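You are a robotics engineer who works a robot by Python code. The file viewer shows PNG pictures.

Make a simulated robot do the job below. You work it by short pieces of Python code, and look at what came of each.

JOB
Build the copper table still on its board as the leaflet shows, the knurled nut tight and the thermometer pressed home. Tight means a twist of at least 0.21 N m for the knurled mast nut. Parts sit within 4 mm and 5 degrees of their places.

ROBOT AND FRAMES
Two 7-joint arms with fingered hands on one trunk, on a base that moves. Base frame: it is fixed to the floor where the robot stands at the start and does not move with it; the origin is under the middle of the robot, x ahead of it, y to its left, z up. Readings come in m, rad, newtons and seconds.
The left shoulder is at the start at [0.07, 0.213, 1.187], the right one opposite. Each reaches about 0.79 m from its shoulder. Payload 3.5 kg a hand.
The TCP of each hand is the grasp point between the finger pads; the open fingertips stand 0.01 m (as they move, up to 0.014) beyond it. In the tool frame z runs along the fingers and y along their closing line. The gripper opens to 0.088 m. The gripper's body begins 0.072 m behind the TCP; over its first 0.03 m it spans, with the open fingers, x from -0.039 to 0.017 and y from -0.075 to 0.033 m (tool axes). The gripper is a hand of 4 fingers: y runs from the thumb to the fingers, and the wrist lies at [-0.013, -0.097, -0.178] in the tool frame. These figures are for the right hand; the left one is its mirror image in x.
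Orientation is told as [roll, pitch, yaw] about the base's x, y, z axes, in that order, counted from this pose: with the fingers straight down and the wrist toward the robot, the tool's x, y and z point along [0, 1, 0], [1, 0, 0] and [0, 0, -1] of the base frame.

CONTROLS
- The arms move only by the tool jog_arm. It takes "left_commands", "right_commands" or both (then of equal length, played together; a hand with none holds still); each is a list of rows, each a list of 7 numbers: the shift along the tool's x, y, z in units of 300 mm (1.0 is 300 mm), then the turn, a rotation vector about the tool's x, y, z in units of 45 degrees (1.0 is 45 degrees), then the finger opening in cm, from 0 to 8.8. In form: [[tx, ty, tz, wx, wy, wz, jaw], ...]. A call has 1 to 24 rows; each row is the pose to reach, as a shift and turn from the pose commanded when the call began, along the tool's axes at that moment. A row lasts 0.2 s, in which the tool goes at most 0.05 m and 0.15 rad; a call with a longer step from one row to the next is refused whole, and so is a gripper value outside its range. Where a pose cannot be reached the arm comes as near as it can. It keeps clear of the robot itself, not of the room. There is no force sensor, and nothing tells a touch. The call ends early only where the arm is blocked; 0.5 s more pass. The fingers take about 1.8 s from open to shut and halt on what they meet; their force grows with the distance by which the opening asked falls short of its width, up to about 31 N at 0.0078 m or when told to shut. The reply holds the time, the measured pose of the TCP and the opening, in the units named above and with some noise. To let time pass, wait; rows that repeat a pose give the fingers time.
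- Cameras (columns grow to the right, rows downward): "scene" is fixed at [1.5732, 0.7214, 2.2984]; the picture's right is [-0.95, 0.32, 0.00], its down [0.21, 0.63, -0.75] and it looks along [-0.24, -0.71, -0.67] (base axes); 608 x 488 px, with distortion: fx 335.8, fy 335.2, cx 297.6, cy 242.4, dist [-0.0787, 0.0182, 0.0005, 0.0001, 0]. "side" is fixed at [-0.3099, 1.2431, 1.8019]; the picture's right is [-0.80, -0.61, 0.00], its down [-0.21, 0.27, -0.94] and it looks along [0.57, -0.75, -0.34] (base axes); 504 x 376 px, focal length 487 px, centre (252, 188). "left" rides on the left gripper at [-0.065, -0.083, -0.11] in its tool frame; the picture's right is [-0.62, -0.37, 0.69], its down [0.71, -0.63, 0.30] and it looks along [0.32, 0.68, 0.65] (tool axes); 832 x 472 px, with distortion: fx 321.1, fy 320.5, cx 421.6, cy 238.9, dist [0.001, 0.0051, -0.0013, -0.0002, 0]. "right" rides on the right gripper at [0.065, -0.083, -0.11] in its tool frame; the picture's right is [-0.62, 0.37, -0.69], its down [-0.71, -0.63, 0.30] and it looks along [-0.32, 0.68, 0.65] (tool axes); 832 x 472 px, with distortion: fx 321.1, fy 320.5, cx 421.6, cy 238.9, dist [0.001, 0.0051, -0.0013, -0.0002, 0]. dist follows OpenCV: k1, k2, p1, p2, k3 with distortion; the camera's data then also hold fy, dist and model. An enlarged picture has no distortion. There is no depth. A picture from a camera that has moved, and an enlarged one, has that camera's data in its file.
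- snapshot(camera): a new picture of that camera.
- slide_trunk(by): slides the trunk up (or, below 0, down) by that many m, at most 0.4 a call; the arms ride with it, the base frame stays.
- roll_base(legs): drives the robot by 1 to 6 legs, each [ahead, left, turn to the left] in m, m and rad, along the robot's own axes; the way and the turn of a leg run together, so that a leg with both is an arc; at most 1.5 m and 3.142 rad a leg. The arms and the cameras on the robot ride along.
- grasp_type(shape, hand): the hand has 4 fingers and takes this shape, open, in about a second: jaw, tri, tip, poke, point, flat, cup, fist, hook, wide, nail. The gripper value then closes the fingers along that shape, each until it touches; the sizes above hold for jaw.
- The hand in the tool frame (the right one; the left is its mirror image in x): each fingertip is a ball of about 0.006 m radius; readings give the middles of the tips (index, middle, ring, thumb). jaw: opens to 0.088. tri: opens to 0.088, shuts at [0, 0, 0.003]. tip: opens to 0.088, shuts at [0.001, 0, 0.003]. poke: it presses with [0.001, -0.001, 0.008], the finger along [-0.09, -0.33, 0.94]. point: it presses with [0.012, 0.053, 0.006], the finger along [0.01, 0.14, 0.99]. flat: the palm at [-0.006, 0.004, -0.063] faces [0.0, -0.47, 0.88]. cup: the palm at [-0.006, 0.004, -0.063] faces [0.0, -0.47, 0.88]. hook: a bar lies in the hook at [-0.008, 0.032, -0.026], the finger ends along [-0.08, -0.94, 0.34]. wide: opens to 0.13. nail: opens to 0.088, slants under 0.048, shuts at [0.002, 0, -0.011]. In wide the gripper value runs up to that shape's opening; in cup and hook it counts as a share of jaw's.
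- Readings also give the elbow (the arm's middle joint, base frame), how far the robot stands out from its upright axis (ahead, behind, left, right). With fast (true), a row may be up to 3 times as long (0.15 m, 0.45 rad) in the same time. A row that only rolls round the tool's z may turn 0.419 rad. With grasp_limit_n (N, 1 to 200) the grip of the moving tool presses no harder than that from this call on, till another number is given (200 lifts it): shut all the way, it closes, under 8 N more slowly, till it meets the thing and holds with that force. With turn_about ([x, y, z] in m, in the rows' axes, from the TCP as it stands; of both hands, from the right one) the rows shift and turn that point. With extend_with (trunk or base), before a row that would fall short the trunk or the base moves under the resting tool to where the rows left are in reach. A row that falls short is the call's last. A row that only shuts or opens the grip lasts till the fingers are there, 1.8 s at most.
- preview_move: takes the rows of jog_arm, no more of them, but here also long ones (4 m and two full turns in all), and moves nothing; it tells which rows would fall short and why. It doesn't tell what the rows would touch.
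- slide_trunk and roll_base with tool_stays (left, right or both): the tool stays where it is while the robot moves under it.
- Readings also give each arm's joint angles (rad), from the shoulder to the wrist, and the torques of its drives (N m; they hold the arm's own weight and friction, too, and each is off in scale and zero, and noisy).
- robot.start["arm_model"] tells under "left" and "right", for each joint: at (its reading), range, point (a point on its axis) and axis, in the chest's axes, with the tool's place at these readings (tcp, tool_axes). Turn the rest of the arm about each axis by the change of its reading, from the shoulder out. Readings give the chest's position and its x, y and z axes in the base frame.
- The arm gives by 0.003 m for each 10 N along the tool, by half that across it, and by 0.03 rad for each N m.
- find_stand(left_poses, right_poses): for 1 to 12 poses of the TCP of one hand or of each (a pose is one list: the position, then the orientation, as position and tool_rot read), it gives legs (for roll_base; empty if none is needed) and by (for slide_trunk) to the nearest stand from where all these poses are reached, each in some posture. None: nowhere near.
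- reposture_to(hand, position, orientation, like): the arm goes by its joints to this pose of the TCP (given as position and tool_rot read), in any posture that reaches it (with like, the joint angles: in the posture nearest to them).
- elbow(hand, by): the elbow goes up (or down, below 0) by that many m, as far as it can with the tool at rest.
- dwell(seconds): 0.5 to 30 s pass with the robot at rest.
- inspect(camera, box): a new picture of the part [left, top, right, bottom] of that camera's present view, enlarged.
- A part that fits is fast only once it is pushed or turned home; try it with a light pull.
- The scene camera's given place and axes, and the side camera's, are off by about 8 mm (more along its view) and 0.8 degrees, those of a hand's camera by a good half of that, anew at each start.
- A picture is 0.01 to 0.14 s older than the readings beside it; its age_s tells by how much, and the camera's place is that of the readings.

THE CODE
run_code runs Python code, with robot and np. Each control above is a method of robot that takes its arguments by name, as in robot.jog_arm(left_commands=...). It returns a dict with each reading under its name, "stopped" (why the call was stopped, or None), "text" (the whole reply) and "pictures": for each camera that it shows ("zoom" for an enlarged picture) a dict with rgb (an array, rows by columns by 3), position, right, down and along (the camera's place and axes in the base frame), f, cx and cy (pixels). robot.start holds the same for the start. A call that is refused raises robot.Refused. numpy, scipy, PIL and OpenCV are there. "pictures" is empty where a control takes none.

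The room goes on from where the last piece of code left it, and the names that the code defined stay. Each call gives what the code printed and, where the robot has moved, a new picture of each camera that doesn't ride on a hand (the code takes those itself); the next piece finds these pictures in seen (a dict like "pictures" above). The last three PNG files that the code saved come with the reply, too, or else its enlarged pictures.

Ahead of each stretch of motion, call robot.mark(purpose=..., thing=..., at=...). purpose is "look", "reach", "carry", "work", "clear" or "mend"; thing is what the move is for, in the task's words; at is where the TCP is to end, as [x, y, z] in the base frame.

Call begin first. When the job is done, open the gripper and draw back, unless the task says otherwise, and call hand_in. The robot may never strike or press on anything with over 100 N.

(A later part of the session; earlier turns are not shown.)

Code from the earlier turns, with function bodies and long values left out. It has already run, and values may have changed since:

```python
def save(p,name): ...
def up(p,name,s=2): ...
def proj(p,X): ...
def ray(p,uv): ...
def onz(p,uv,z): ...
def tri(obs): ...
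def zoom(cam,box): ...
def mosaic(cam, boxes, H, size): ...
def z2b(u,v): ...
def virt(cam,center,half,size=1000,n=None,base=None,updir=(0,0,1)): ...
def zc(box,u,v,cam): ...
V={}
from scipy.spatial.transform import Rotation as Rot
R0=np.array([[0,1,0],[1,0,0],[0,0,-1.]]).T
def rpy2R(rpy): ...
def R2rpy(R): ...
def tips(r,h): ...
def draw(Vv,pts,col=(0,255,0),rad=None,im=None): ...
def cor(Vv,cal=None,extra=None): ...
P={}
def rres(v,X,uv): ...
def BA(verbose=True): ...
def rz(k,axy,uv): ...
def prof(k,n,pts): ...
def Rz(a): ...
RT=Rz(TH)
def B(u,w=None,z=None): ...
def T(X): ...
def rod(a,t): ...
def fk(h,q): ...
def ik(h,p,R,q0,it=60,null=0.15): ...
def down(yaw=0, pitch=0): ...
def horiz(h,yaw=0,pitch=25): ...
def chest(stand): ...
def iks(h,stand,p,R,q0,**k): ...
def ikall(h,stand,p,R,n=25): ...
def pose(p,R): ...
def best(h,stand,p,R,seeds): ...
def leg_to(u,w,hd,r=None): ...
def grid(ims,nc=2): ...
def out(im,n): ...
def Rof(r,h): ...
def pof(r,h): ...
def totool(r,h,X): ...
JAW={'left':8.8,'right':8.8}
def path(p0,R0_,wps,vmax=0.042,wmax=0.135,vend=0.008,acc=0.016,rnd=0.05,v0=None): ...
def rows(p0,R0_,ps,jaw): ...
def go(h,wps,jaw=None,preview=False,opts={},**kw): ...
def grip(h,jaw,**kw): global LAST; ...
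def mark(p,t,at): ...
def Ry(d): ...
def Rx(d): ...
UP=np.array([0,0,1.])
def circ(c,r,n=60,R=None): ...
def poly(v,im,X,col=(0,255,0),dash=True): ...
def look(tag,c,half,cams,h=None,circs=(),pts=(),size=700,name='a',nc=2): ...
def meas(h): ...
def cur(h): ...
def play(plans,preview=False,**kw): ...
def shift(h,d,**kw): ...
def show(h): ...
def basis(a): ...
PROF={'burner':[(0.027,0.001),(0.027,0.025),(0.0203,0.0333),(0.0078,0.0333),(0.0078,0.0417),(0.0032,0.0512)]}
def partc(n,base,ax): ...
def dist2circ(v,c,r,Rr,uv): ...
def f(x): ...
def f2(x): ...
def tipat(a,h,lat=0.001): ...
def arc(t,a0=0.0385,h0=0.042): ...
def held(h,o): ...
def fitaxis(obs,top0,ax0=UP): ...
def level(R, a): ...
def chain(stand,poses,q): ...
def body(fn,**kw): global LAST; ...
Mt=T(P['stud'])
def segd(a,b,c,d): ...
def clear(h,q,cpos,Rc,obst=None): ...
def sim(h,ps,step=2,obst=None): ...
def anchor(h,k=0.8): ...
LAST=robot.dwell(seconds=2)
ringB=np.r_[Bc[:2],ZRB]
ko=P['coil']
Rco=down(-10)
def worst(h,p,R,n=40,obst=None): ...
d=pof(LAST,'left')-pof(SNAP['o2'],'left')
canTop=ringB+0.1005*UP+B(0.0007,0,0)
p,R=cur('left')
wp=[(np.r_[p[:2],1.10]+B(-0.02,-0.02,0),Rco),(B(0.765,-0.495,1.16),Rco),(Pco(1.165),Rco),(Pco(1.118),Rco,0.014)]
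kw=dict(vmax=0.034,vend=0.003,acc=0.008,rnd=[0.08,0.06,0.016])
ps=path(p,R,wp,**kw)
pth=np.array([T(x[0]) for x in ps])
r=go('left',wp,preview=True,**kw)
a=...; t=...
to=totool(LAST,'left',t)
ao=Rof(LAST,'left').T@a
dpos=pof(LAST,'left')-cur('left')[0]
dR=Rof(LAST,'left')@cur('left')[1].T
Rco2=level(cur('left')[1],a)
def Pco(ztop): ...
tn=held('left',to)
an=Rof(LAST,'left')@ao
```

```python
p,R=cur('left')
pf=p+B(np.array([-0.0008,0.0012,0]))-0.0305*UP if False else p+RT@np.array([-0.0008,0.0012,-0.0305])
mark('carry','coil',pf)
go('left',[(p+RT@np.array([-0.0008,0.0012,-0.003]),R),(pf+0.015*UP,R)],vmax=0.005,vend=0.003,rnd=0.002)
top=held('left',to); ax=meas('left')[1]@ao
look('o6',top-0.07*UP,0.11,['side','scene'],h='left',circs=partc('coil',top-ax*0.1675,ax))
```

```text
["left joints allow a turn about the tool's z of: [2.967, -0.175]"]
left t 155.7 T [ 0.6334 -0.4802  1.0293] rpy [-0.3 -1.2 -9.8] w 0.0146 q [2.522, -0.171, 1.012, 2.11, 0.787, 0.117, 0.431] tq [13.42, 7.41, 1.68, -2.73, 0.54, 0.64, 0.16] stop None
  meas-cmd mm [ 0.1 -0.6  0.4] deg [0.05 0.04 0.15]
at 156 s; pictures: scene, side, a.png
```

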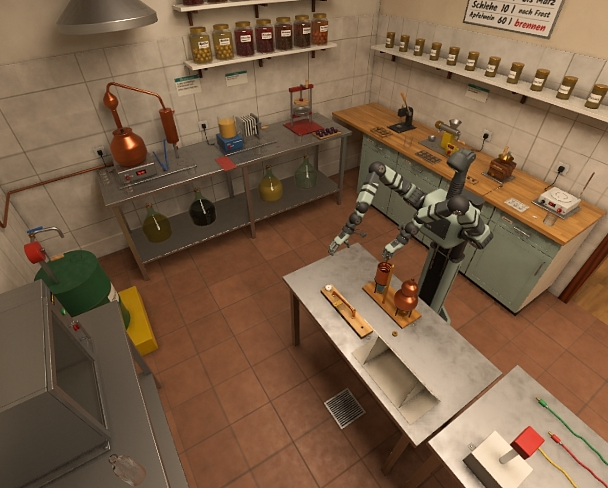

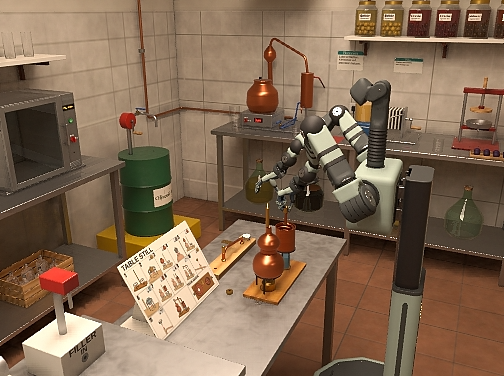

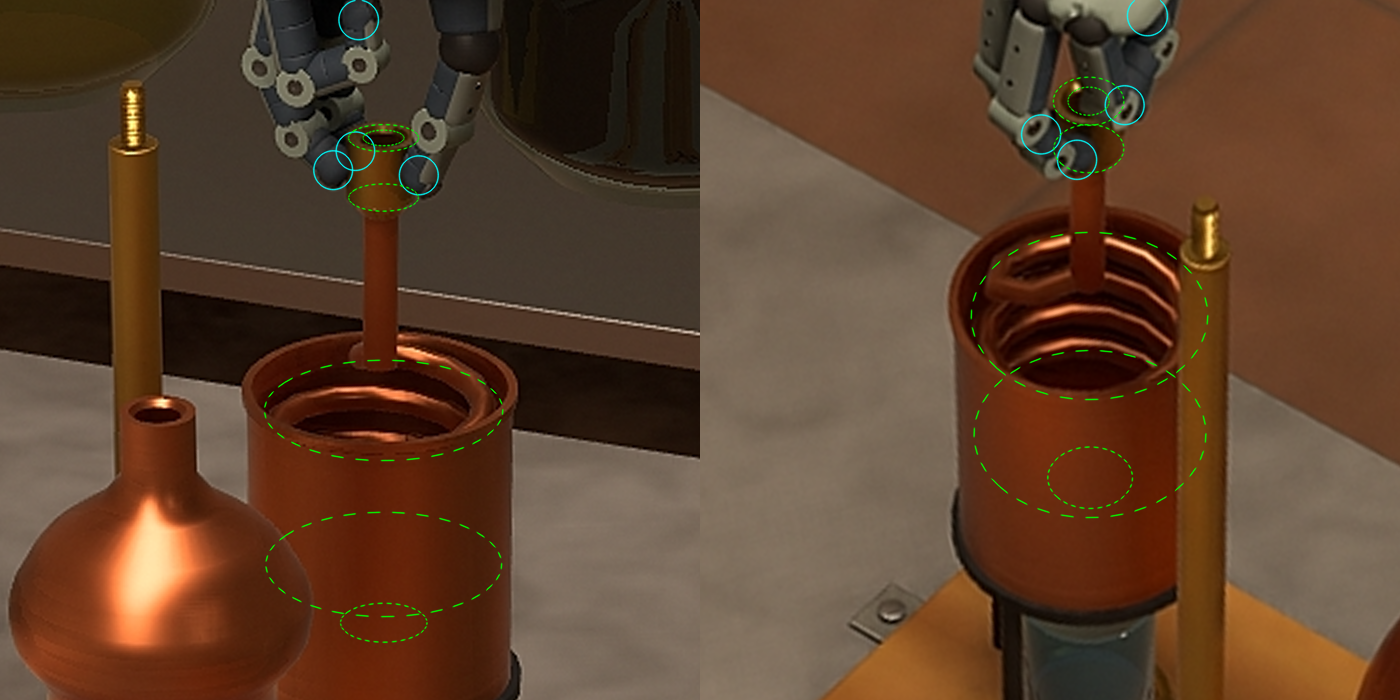

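```python
go('left',[(pf-0.0005*UP,R)],vmax=0.005,vend=0.002)
top=held('left',to); ax=meas('left')[1]@ao
print(T(top))
look('o7',top-0.09*UP,0.13,['side','scene'],h='left',circs=partc('coil',top-ax*0.1675,ax))
```

```text
["left joints allow a turn about the tool's z of: [2.967, -0.175]"]
left t 156.9 T [ 0.6343 -0.4803  1.0157] rpy [-0.2 -1.3 -9.8] w 0.0143 q [2.489, -0.197, 0.99, 2.107, 0.784, 0.159, 0.445] tq [12.13, 6.15, 0.98, -1.96, 0.23, 0.21, 0.06] stop None
  meas-cmd mm [ 1.  -0.7  2.3] deg [ 0.09 -0.09  0.15]
[ 0.63380659 -0.48098973  1.02232869]
at 157 s; pictures: scene, side, a.png
```

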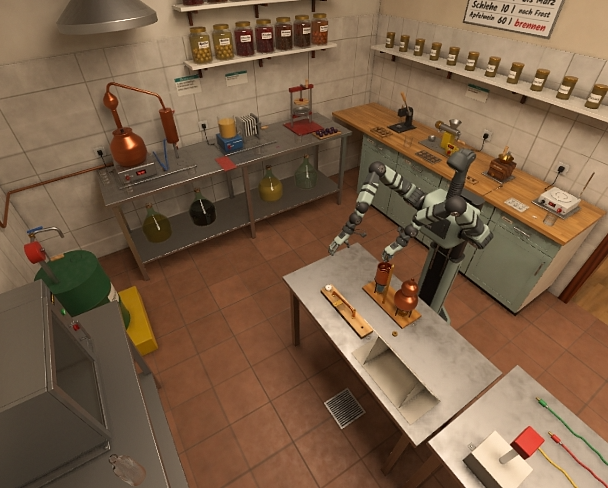

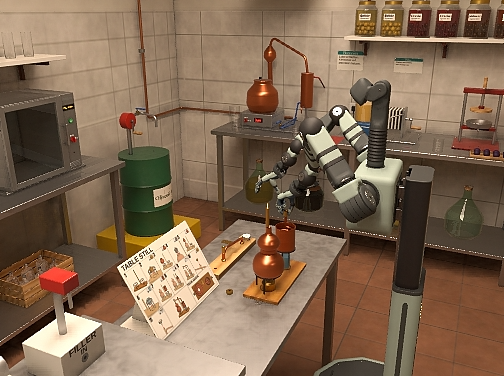

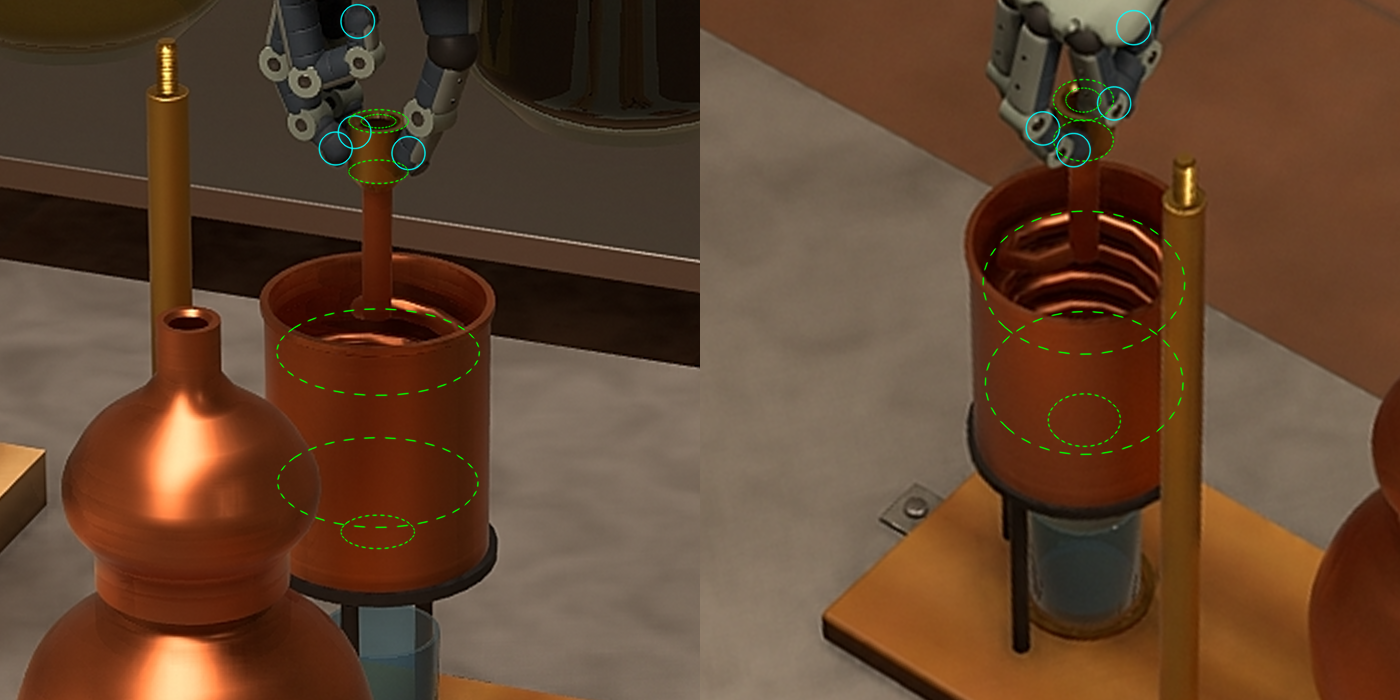

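```python
c=B(0.896,-0.51,0.80)
look('p0',c,0.16,['side','scene','left','right'],size=900)
```

```text
at 157 s; pictures: a.png
```

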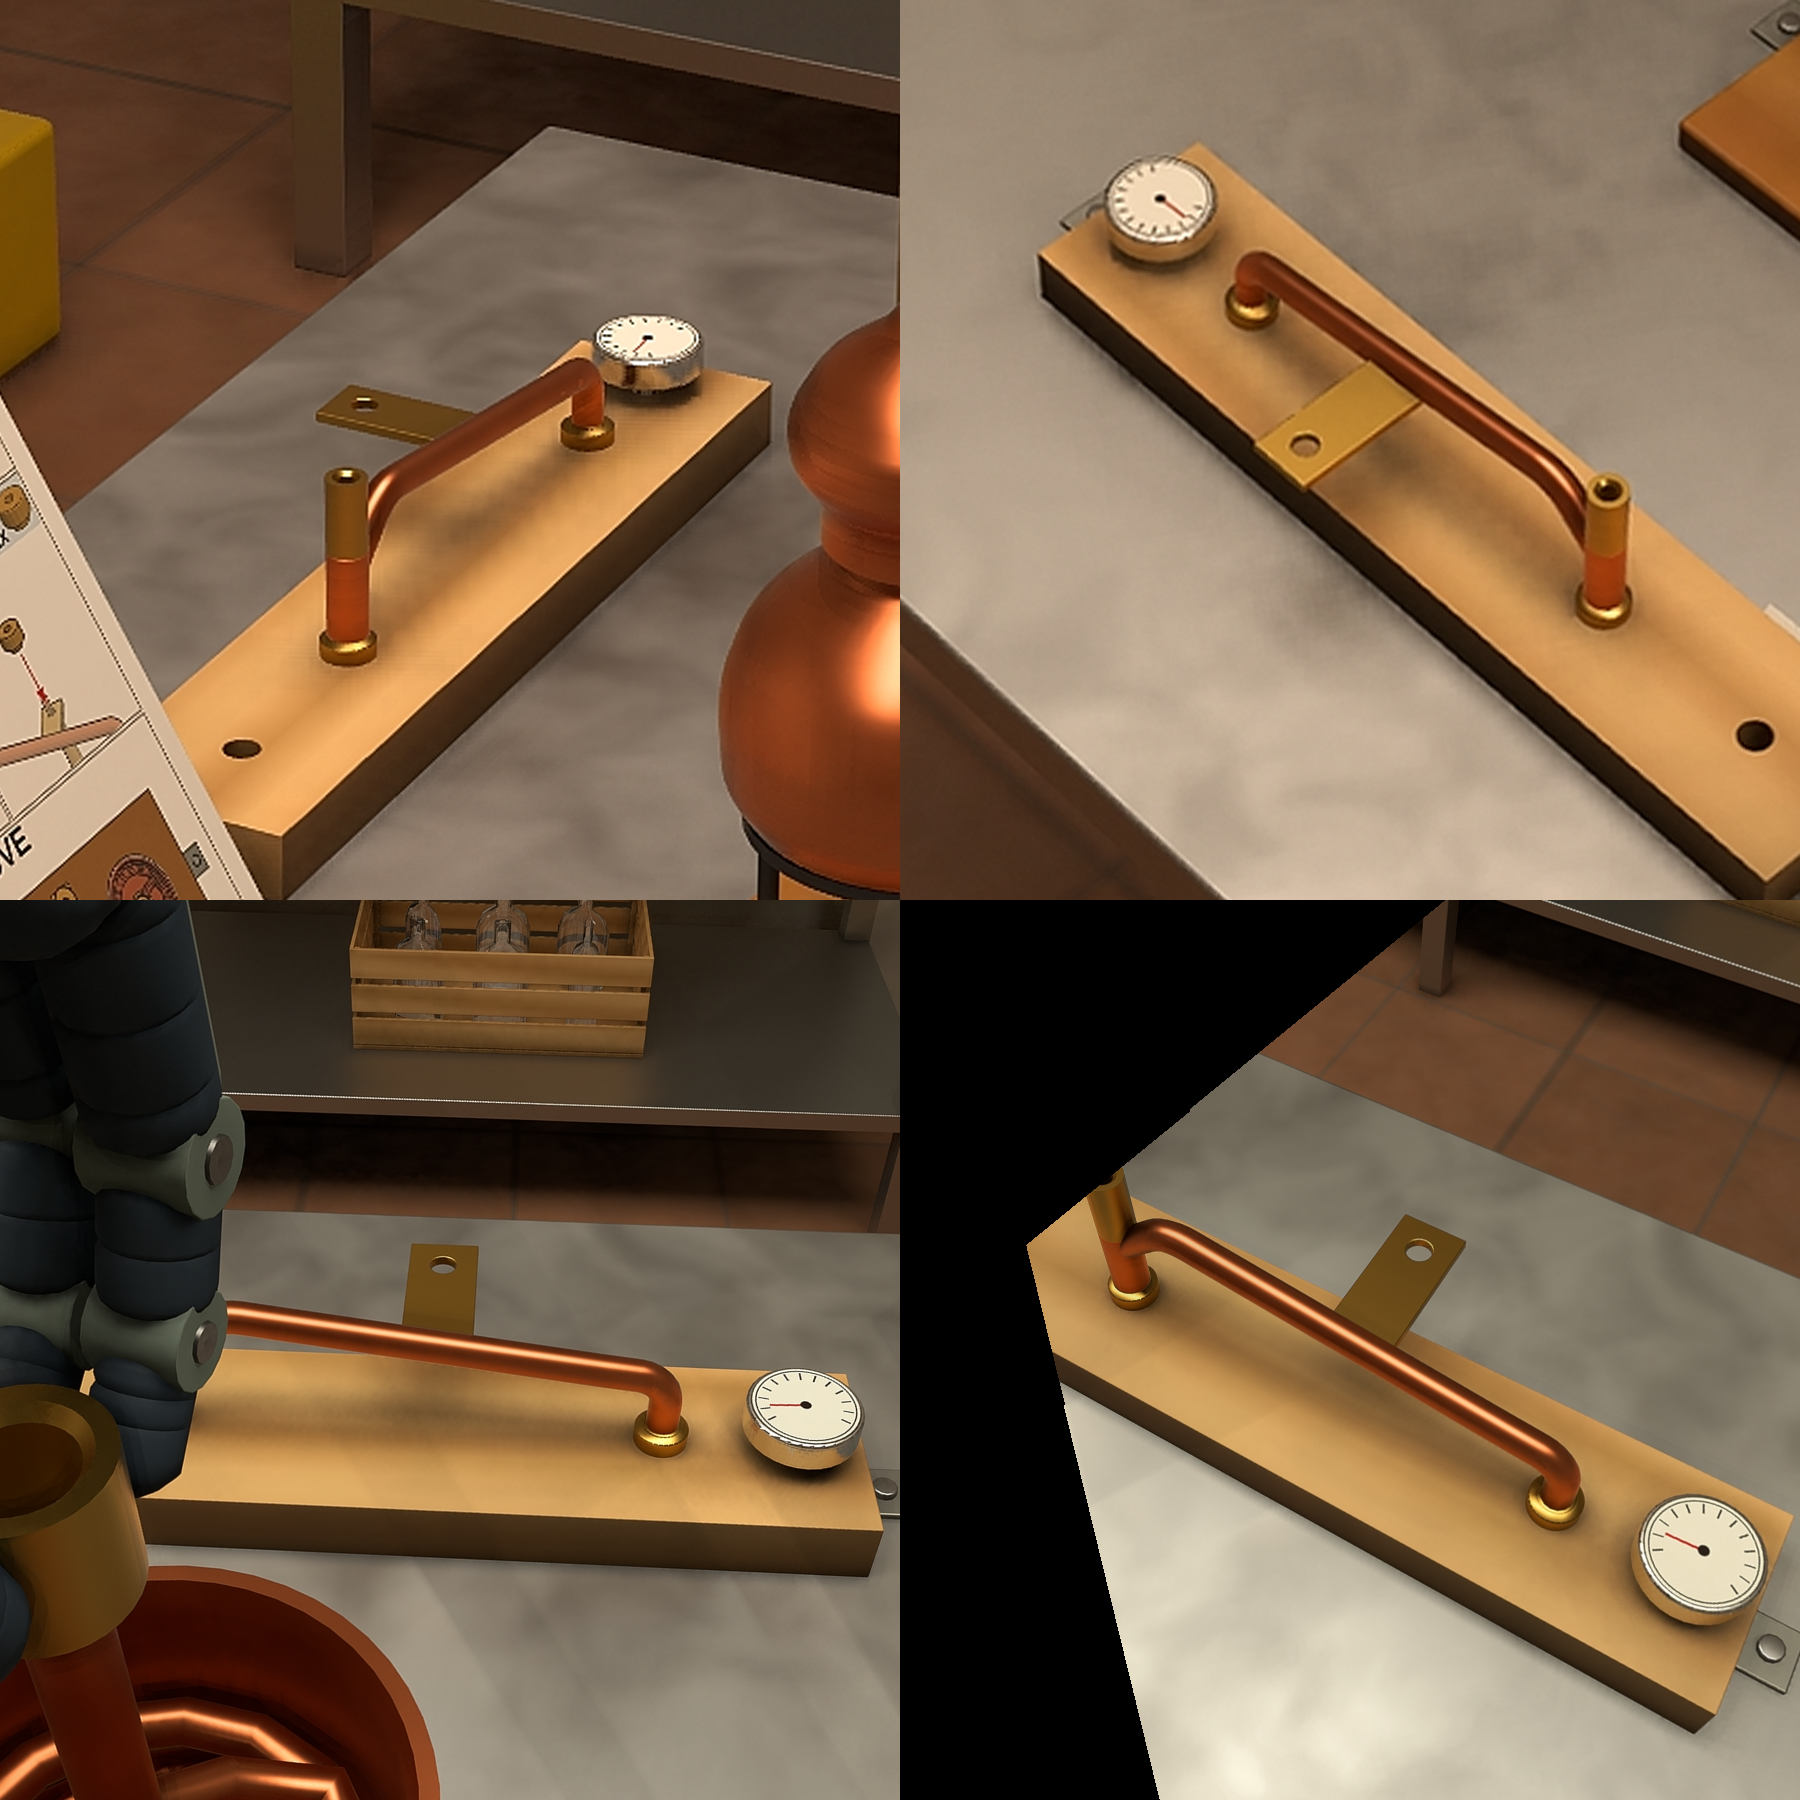

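```python
cv={k:cor(V['p0',k]) for k in ['side','scene','left','right']}
def tr(d,show_=True):
    X,r=tri([(cv[k],uv) for k,uv in d.items()]); print(T(X).round(4),(np.array(r)*1000).round(1)); return X
port0=tr({'side':(346,476),'scene':(708,488)})
hole0=tr({'side':(364,404),'scene':(405,443),'left':(443,365),'right':(519,349)})
tr({'side':(364,404),'scene':(405,443)})
th0=tr({'side':(648,338),'scene':(260,199),'left':(806,505),'right':(803,650)})
tr({'side':(648,338),'scene':(260,199)})
cR=tr({'side':(588,432),'scene':(351,305),'left':(661,535),'right':(656,604)})
cL=tr({'side':(348,646),'scene':(704,606),'right':(234,388)})
def onu(p,uv,u):
    o,d=ray(p,uv); o_,d_=T(o),T(d); return o_+d_*(u-o_[0])/d_[0]
for k,L in {'left':[(230,417),(440,447),(640,478)],'right':[(280,345),(460,445),(640,543)],'side':[(400,478),(480,426),(570,377)],'scene':[(390,281),(520,380),(650,472)]}.items():
    print(k,[onu(cv[k],uv,0.8945).round(4).tolist() for uv in L])
for k,L in {'left':[(404,426),(474,433),(412,344),(478,346)],'right':[(435,410),(497,443),(506,315),(566,341)],'scene':[(468,361),(522,402),(355,442),(405,489)]}.items():
    print(k,[T(onz(cv[k],uv,0.8075)).round(4).tolist() for uv in L])
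```

```text
[ 0.8938 -0.4071  0.835 ] [0.1 0.1]
[ 0.9421 -0.5092  0.8067] [0.1 0.2 1.2 1.1]
[ 0.9421 -0.509   0.8068] [0. 0.]
[ 0.8944 -0.6422  0.7866] [0.3 0.4 0.6 0.7]
[ 0.8943 -0.6422  0.7865] [0.3 0.3]
[ 0.8942 -0.5928  0.7689] [0.6 0.4 0.6 0.3]
[ 0.8942 -0.4064  0.7691] [0.8 0.8 0. ]
left [[0.8945, -0.4387, 0.817], [0.8945, -0.5118, 0.807], [0.8945, -0.5827, 0.7961]]
right [[0.8945, -0.4364, 0.8152], [0.8945, -0.5114, 0.808], [0.8945, -0.5805, 0.8026]]
side [[0.8945, -0.447, 0.8161], [0.8945, -0.5071, 0.8096], [0.8945, -0.5782, 0.7982]]
scene [[0.8945, -0.5697, 0.8028], [0.8945, -0.5008, 0.8089], [0.8945, -0.4346, 0.8186]]
left [[0.9044, -0.4984, 0.8075], [0.9021, -0.5234, 0.8075], [0.9523, -0.4978, 0.8075], [0.9526, -0.5231, 0.8075]]
right [[0.9031, -0.4961, 0.8075], [0.9021, -0.5218, 0.8075], [0.9543, -0.4964, 0.8075], [0.9546, -0.5216, 0.8075]]
scene [[0.9014, -0.5205, 0.8075], [0.9, -0.4939, 0.8075], [0.955, -0.5208, 0.8075], [0.9561, -0.4935, 0.8075]]
at 157 s; pictures: none, as the robot has not moved
```

```python
p,R=cur('left')
pw=B(0.72,-0.18,1.10)
wps=[(np.r_[p[:2],1.135],R),(pw,down(-65))]
go('left',wps,jaw=4.2,preview=True)
mark('clear','coil',pw)
grip('left',4.2)
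go('left',wps,jaw=4.2)
Rp=RT@Rot.from_euler('x',np.radians(7.4)).as_matrix()@R0
print((RT.T@Rp).round(3))
pg=B(0.8943,-0.477,0.8125)-Rp@np.array([0,0,0.002])
print(worst('right',pg,Rp))
print(np.round(np.array(LAST['left_fingertips'])*1000,1))
ct=np.r_[canTop[:2],1.022]
look('o8',B(0.64,-0.42,1.0),0.15,['side','scene'],circs=[(ct,0.0108),(ct-0.02*UP,0.0108),(canTop,0.0436)],size=900)
```

```text
12 rows; every row is in reach
left fingertips at the last pose, as now bent (base frame): [[0.744, -0.034, 1.098], [0.756, -0.024, 1.098], [0.757, -0.005, 1.156], [0.734, -0.008, 1.099]]
left t 158.5 T [ 0.6316 -0.4804  1.0138] rpy [-0.3 -1.1 -9.9] w 0.0419 q [2.487, -0.199, 0.988, 2.108, 0.784, 0.161, 0.447] tq [13.46, 6.96, 1.64, -1.93, 0.38, 0.44, 0.13] stop None
[[-7.3, 27.0, 2.2], [6.6, 27.7, 3.3], [21.3, -6.6, -47.5], [0.1, -27.2, 3.0]]
["left joints allow a turn about the tool's z of: [2.793, -3.142]"]
left t 161.9 T [ 0.7206 -0.1812  1.0999] rpy [  0.    0.2 -64.9] w 0.0416 q [2.548, 0.773, 0.48, 1.682, 0.393, -0.777, -1.567] tq [16.9, -6.71, 3.72, -1.98, -0.66, 0.15, 0.17] stop None
  meas-cmd mm [ 0.6 -1.2 -0.1] deg [0.21 0.1  0.09]
[[-0.     1.    -0.   ]
 [ 0.992 -0.     0.129]
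 [ 0.129  0.    -0.992]]
[(-0.11, -0.01, 0.12, 45), (0.04, 0.08, 0.18, 47), (0.11, 0.13, 0.21, 48), (0.26, 0.21, 0.27, 50), (0.3, 0.24, 0.28, 50), (0.42, 0.31, 0.33, 52), (0.45, 0.32, 0.34, 53), (0.5, 0.35, 0.36, 54), (0.52, 0.36, 0.36, 54), (0.59, 0.39, 0.38, 55), (0.61, 0.4, 0.39, 56), (0.66, 0.43, 0.41, 56), (0.7, 0.44, 0.42, 57), (0.74, 0.46, 0.43, 58), (0.86, 0.51, 0.46, 60), (0.94, 0.54, 0.48, 62), (1.15, 0.6, 0.52, 65), (1.31, 0.64, 0.55, 67)]
45
[[ -7.3  27.    2.2]
 [  6.6  27.7   3.3]
 [ 21.3  -6.6 -47.5]
 [  0.1 -27.2   3. ]]
at 162 s; pictures: scene, side, a.png
```

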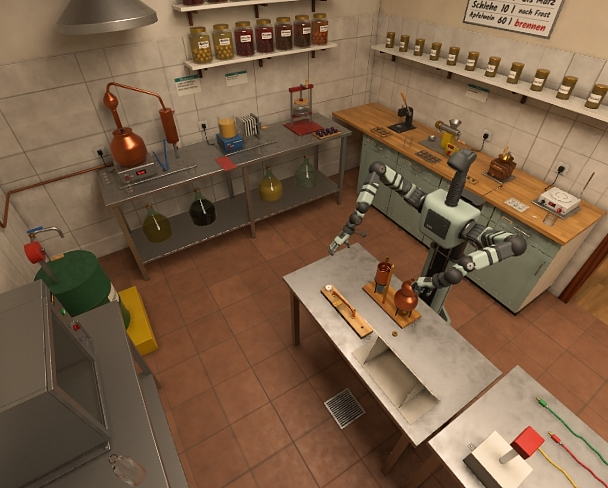

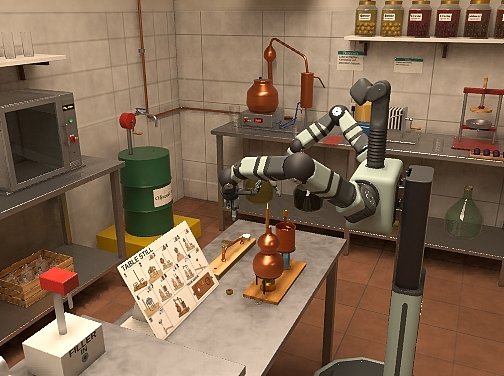

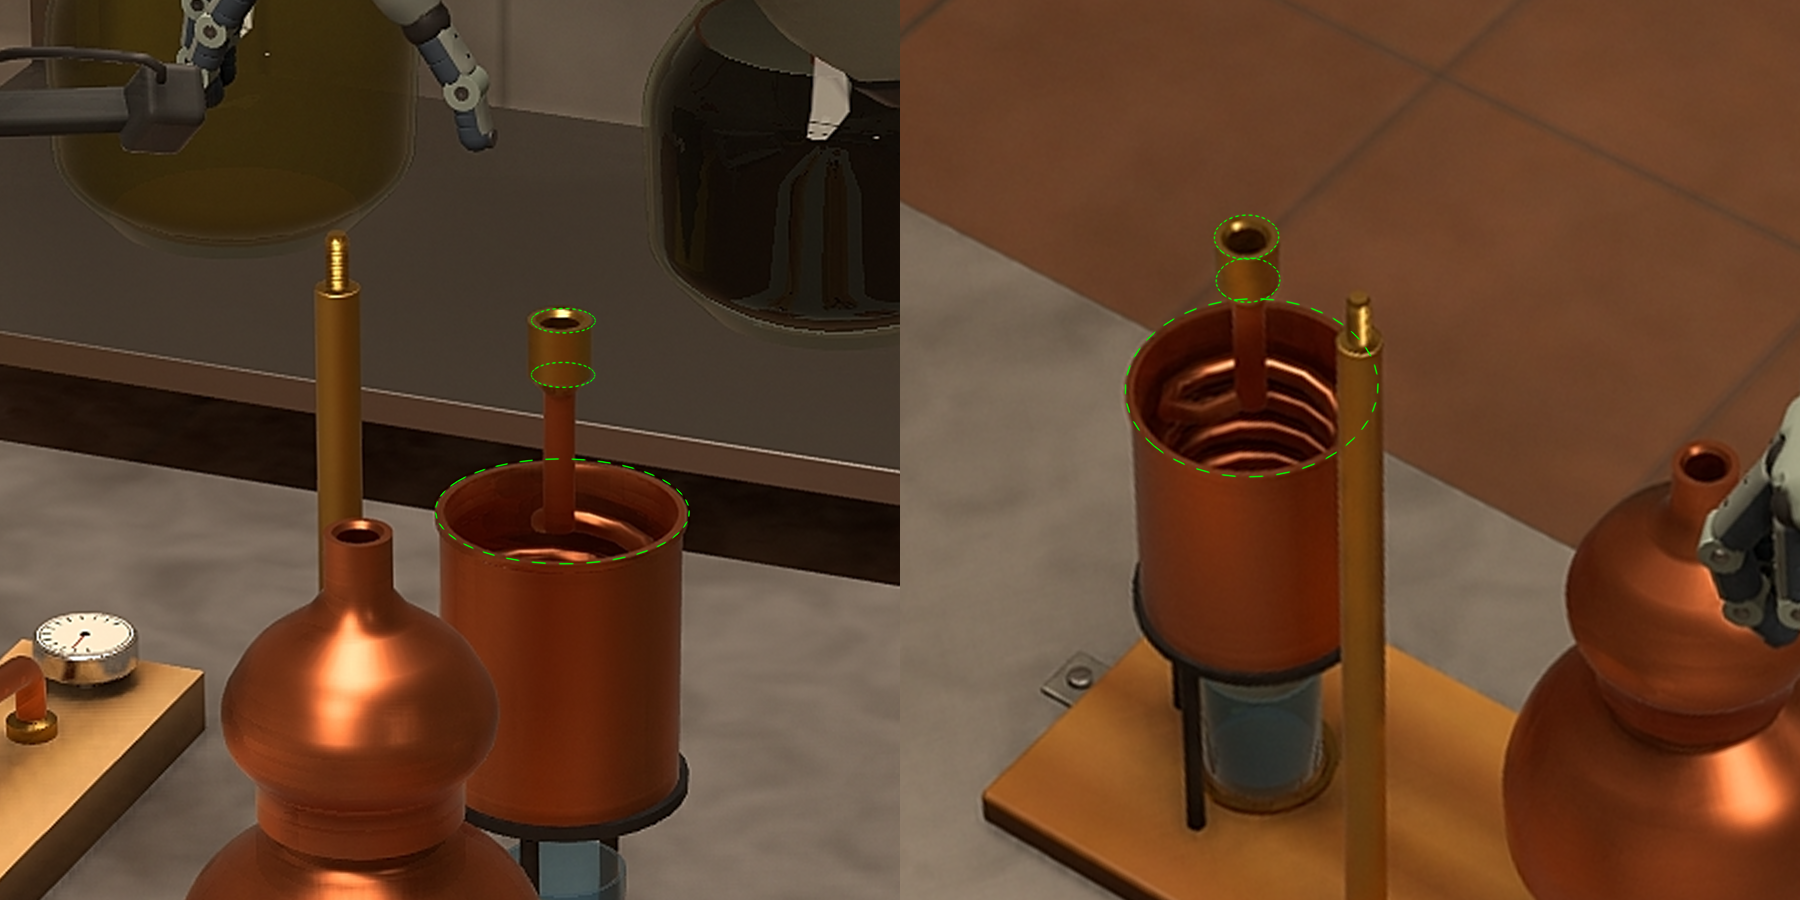

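```python
cv={k:cor(V['o8',k]) for k in ['side','scene']}
cupT=tr({'side':(560,320),'scene':(346,237)})
helT=tr({'side':(359,532),'scene':(804,461)})
shT=tr({'side':(337,289),'scene':(459,347)})
stT=tr({'side':(337,234),'scene':(457,298)})
zt=Rp[:,2]
pre=pg-zt*0.03
wps=[(pg-zt*0.10,Rp),(pre,Rp)]
mark('reach','pipe',pg)
LAST=robot.grasp_type(shape='tri',hand='right'); JAW['right']=8.8
print(LAST['right_gripper_width'])
p,R=meas('right'); print('meas-cmd',T(p-cur('right')[0]))
ps=path(*cur('right'),wps)
jw=list(np.linspace(8.8,3.4,len(ps)-2))+[3.4,3.4]
play({'right':(ps,jw)},preview=True)
play({'right':(ps,jw)})
JAW['right']=3.4
look('p1',pg+0.015*UP,0.07,['side','scene','right'],h='right',pts=[pg+zt*0.002])
```

```text
[ 0.6348 -0.4812  1.0223] [0.2 0.2]
[ 0.6322 -0.2977  1.0223] [0.5 0.5]
[ 0.6824 -0.3985  1.0573] [0.8 0.8]
[ 0.682  -0.3992  1.0772] [0. 0.]
0.0861
meas-cmd [-0.00005342  0.00237772  0.0013    ]
9 rows; every row is in reach
right fingertips at the last pose, as now bent (base frame): [[1.024, -0.256, 0.844], [1.028, -0.271, 0.841], [0.978, -0.301, 0.883], [0.929, -0.285, 0.844]]
["right joints allow a turn about the tool's z of: [0.524, -1.047]"]
right t 165.8 T [ 0.896  -0.4802  0.8459] rpy [ 7.2 -0.1  0. ] w 0.0338 q [1.693, -0.002, 0.531, 1.016, 0.382, 0.024, -0.155] tq [16.81, -0.59, 2.66, -3.85, -0.47, 0.28, -0.13] stop None
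  meas-cmd mm [1.7 0.9 1.7] deg [-0.24 -0.11  0.  ]
at 166 s; pictures: scene, side, a.png
```

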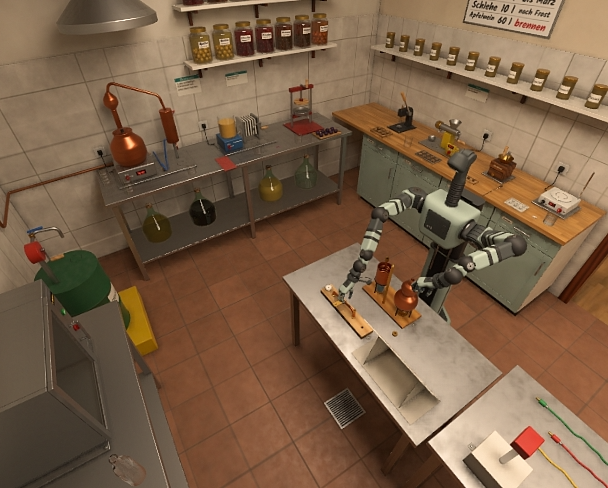

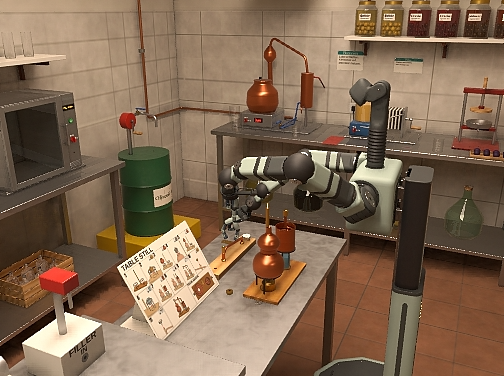

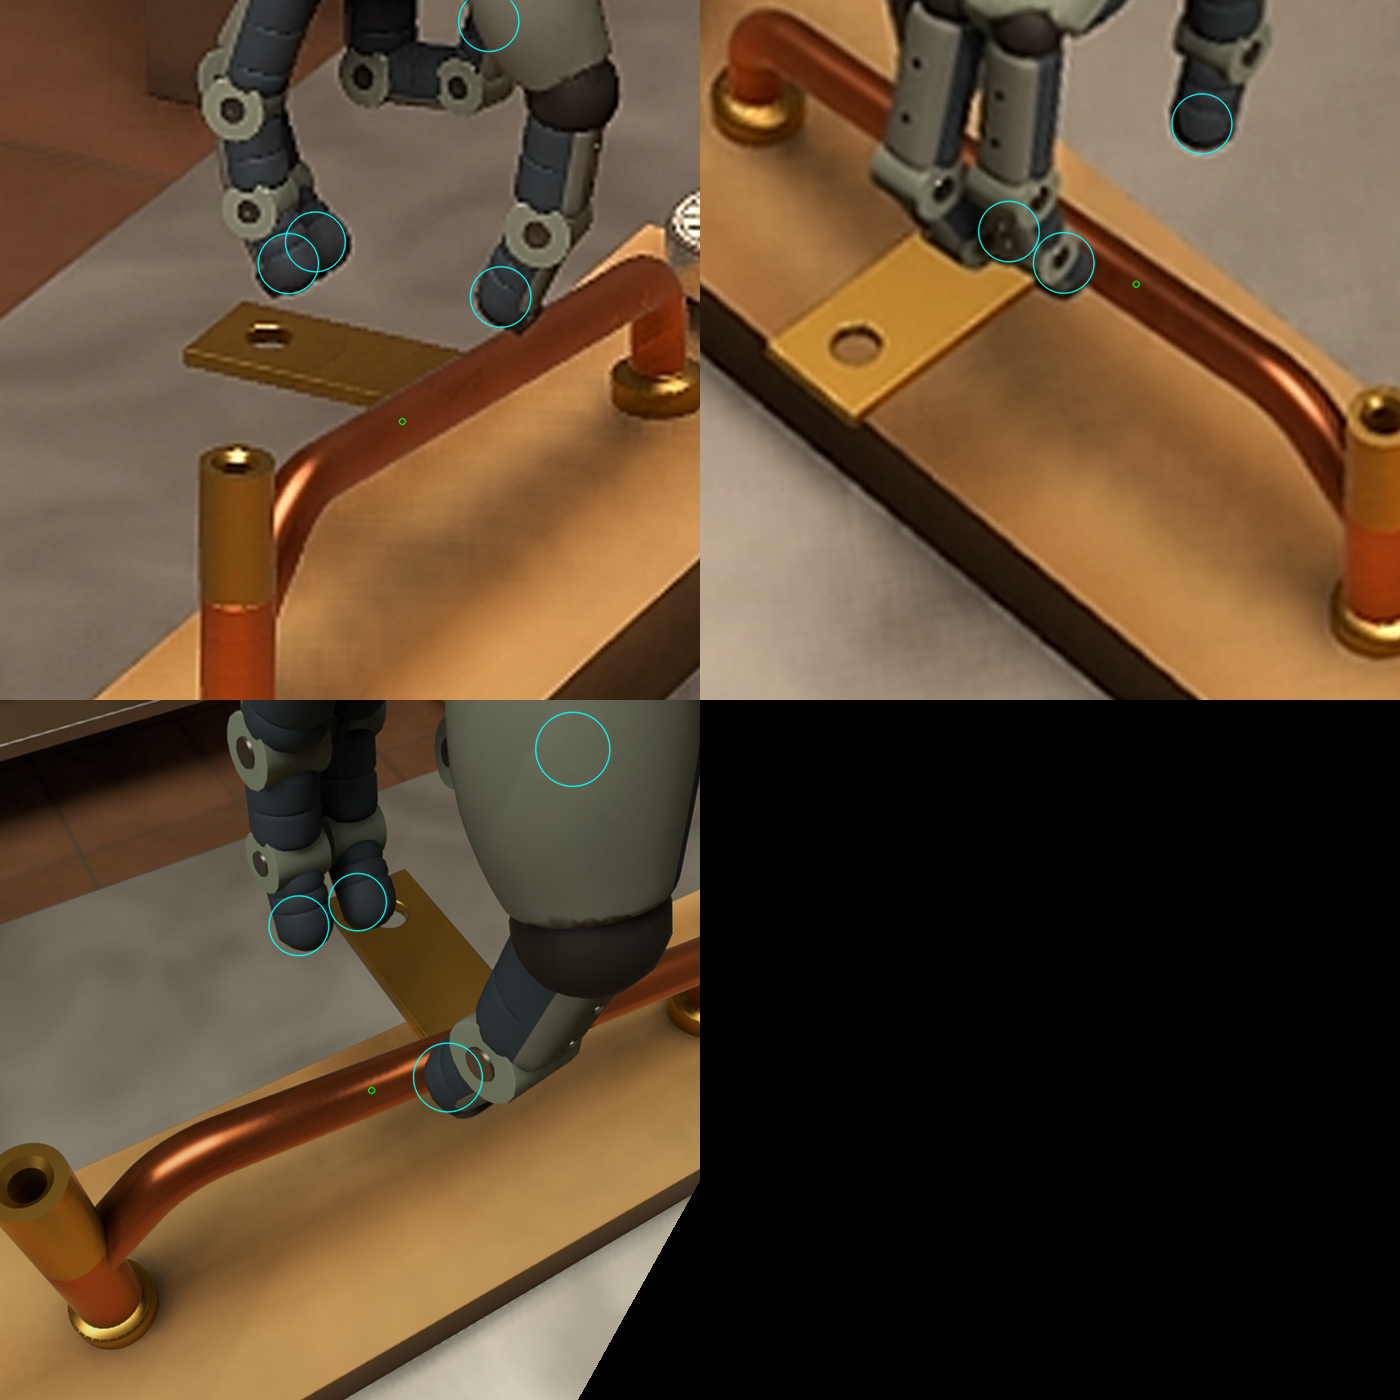

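```python
anchor('right')
pg2=pg+RT@np.array([0,0.001,-0.0004])
go('right',[(pg2,Rp)],vmax=0.012,vend=0.004)
print(T(pg2),T(tips(LAST,'right')).round(4))
look('p2',pg+0.005*UP,0.05,['side','scene','right'],h='right',pts=[pg+zt*0.002])
```

```text
["right joints allow a turn about the tool's z of: [0.524, -0.873]"]
right t 166.7 T [ 0.8935 -0.4764  0.8148] rpy [ 7.2 -0.1  0. ] w 0.0339 q [1.604, -0.031, 0.513, 0.934, 0.358, 0.035, -0.159] tq [17.39, -0.5, 2.37, -3.21, -0.47, 0.54, -0.05] stop None
  meas-cmd mm [-0.8 -0.1  0.7] deg [-0.24 -0.11  0.  ]
Traceback (most recent call last):
  File "code89", line 4, in <module>
    print(T(pg2),T(tips(LAST,'right')).round(4))
                 ~^^^^^^^^^^^^^^^^^^^^
  File "code11", line 7, in T
    def T(X): return RT.T@np.asarray(X,float)
                     ~~~~^~~~~~~~~~~~~~~~~~~~
ValueError: matmul: Input operand 1 has a mismatch in its core dimension 0, with gufunc signature (n?,k),(k,m?)->(n?,m?) (size 4 is different from 3)
at 167 s; pictures: scene, side
```

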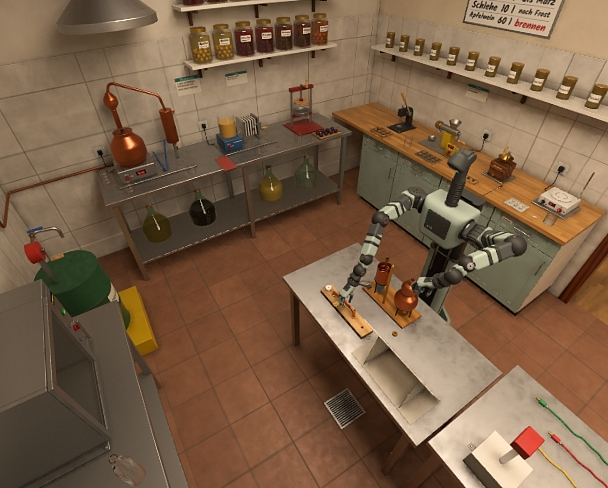

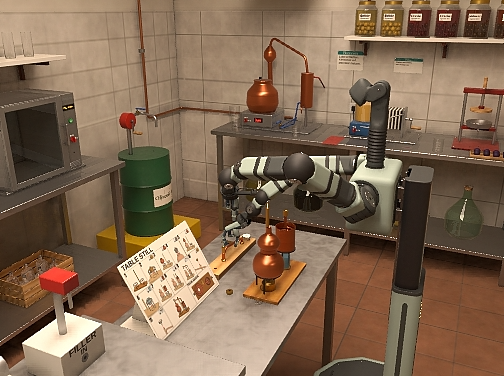

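```python
print((tips(LAST,'right')@RT).round(4))
look('p2',pg+0.005*UP,0.05,['side','scene','right'],h='right',pts=[pg+zt*0.002])
```

```text
[[ 0.9153 -0.4691  0.8129]
 [ 0.9168 -0.4833  0.8114]
 [ 0.8878 -0.5026  0.8583]
 [ 0.871  -0.4755  0.8127]]
at 167 s; pictures: a.png
```

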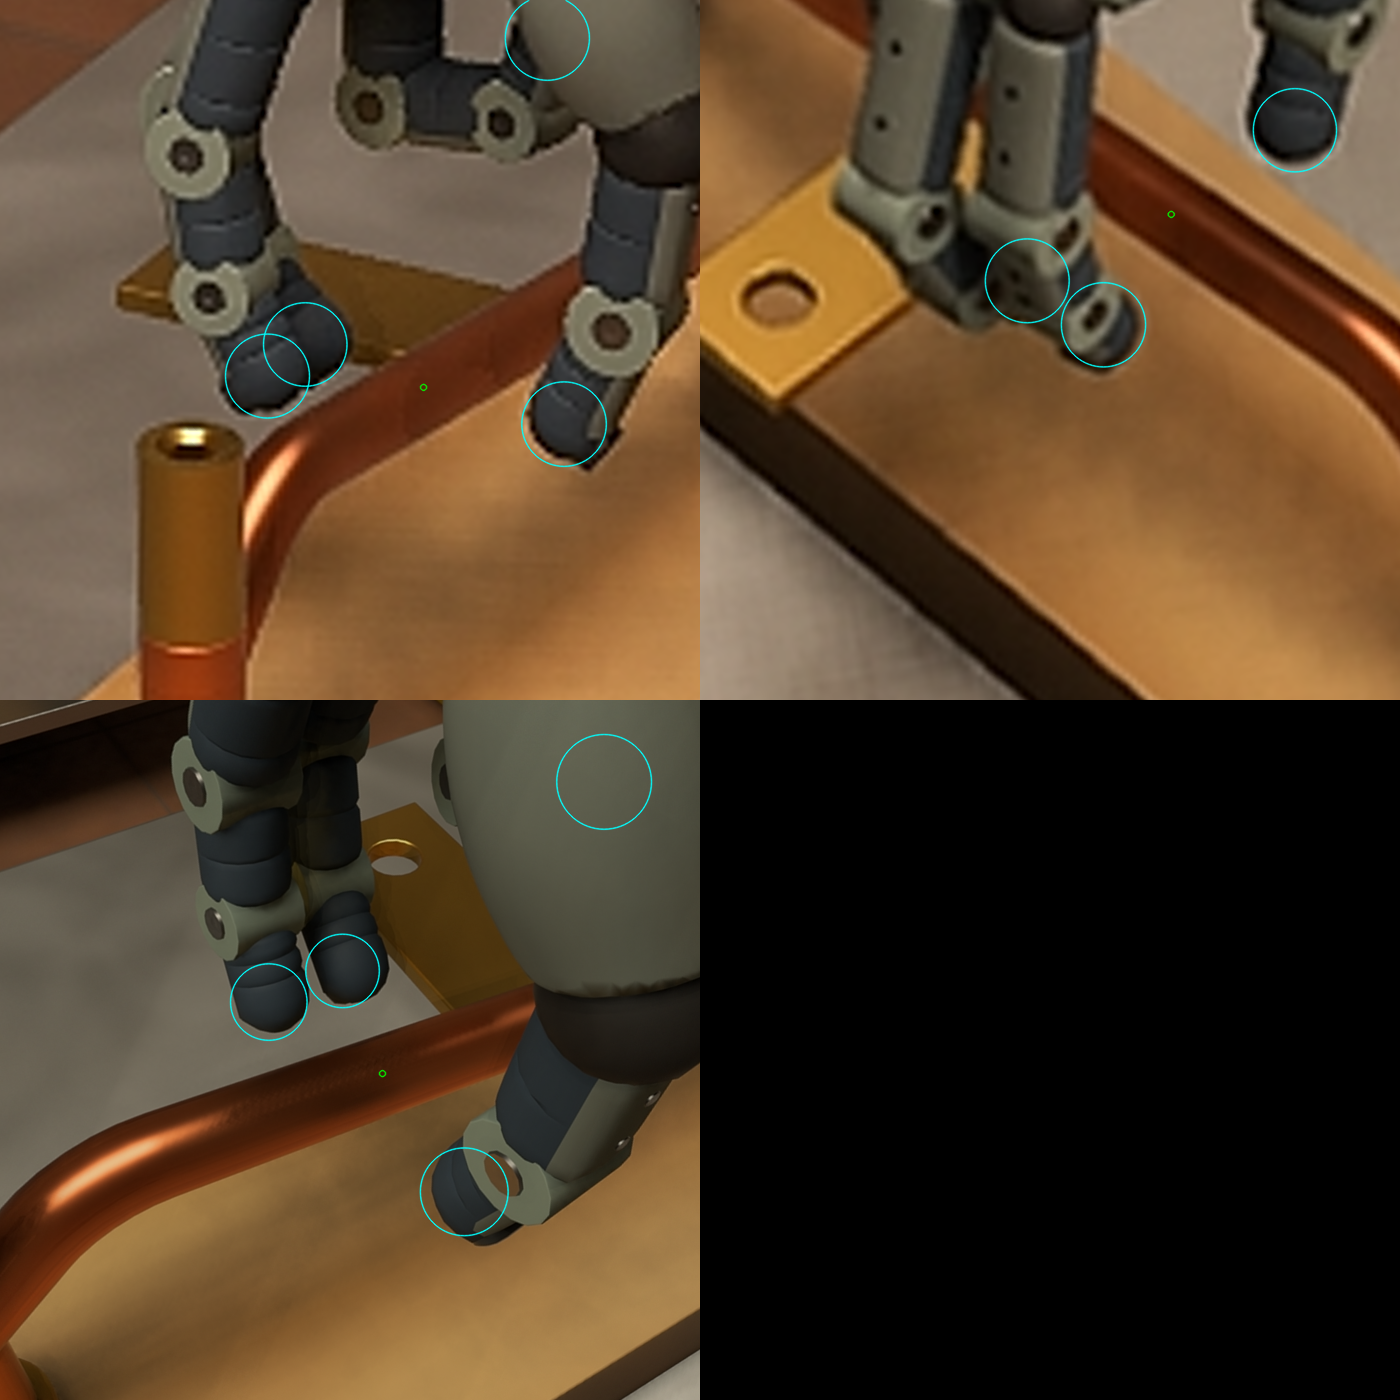

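```python
p,R=cur('right'); p2=p+RT@np.array([0.0006,0,-0.001])
play({'right':([(p2,R),(p2,R)],[2.4,0.0])},grasp_limit_n=16)
JAW['right']=0.0
print(np.round(np.array(LAST['right_fingertips'])*1000,1).tolist())
look('p3',pg+0.005*UP,0.05,['side','scene','right'],h='right',pts=[pg+zt*0.002])
```

```text
["right joints allow a turn about the tool's z of: [0.524, -0.873]"]
right t 168.6 T [ 0.8931 -0.4765  0.813 ] rpy [ 7.2 -0.1  0. ] w 0.0044 q [1.597, -0.033, 0.511, 0.922, 0.358, 0.031, -0.159] tq [17.54, -1.19, 2.35, -3.79, -0.35, 0.49, -0.06] stop None
  meas-cmd mm [-1.8 -0.2 -0.1] deg [-0.24 -0.06  0.  ]
[[6.2, 8.4, 4.6], [-7.9, 9.1, 3.4], [-20.7, -6.2, -49.9], [-0.5, -10.5, 3.4]]
at 169 s; pictures: scene, side, a.png
```

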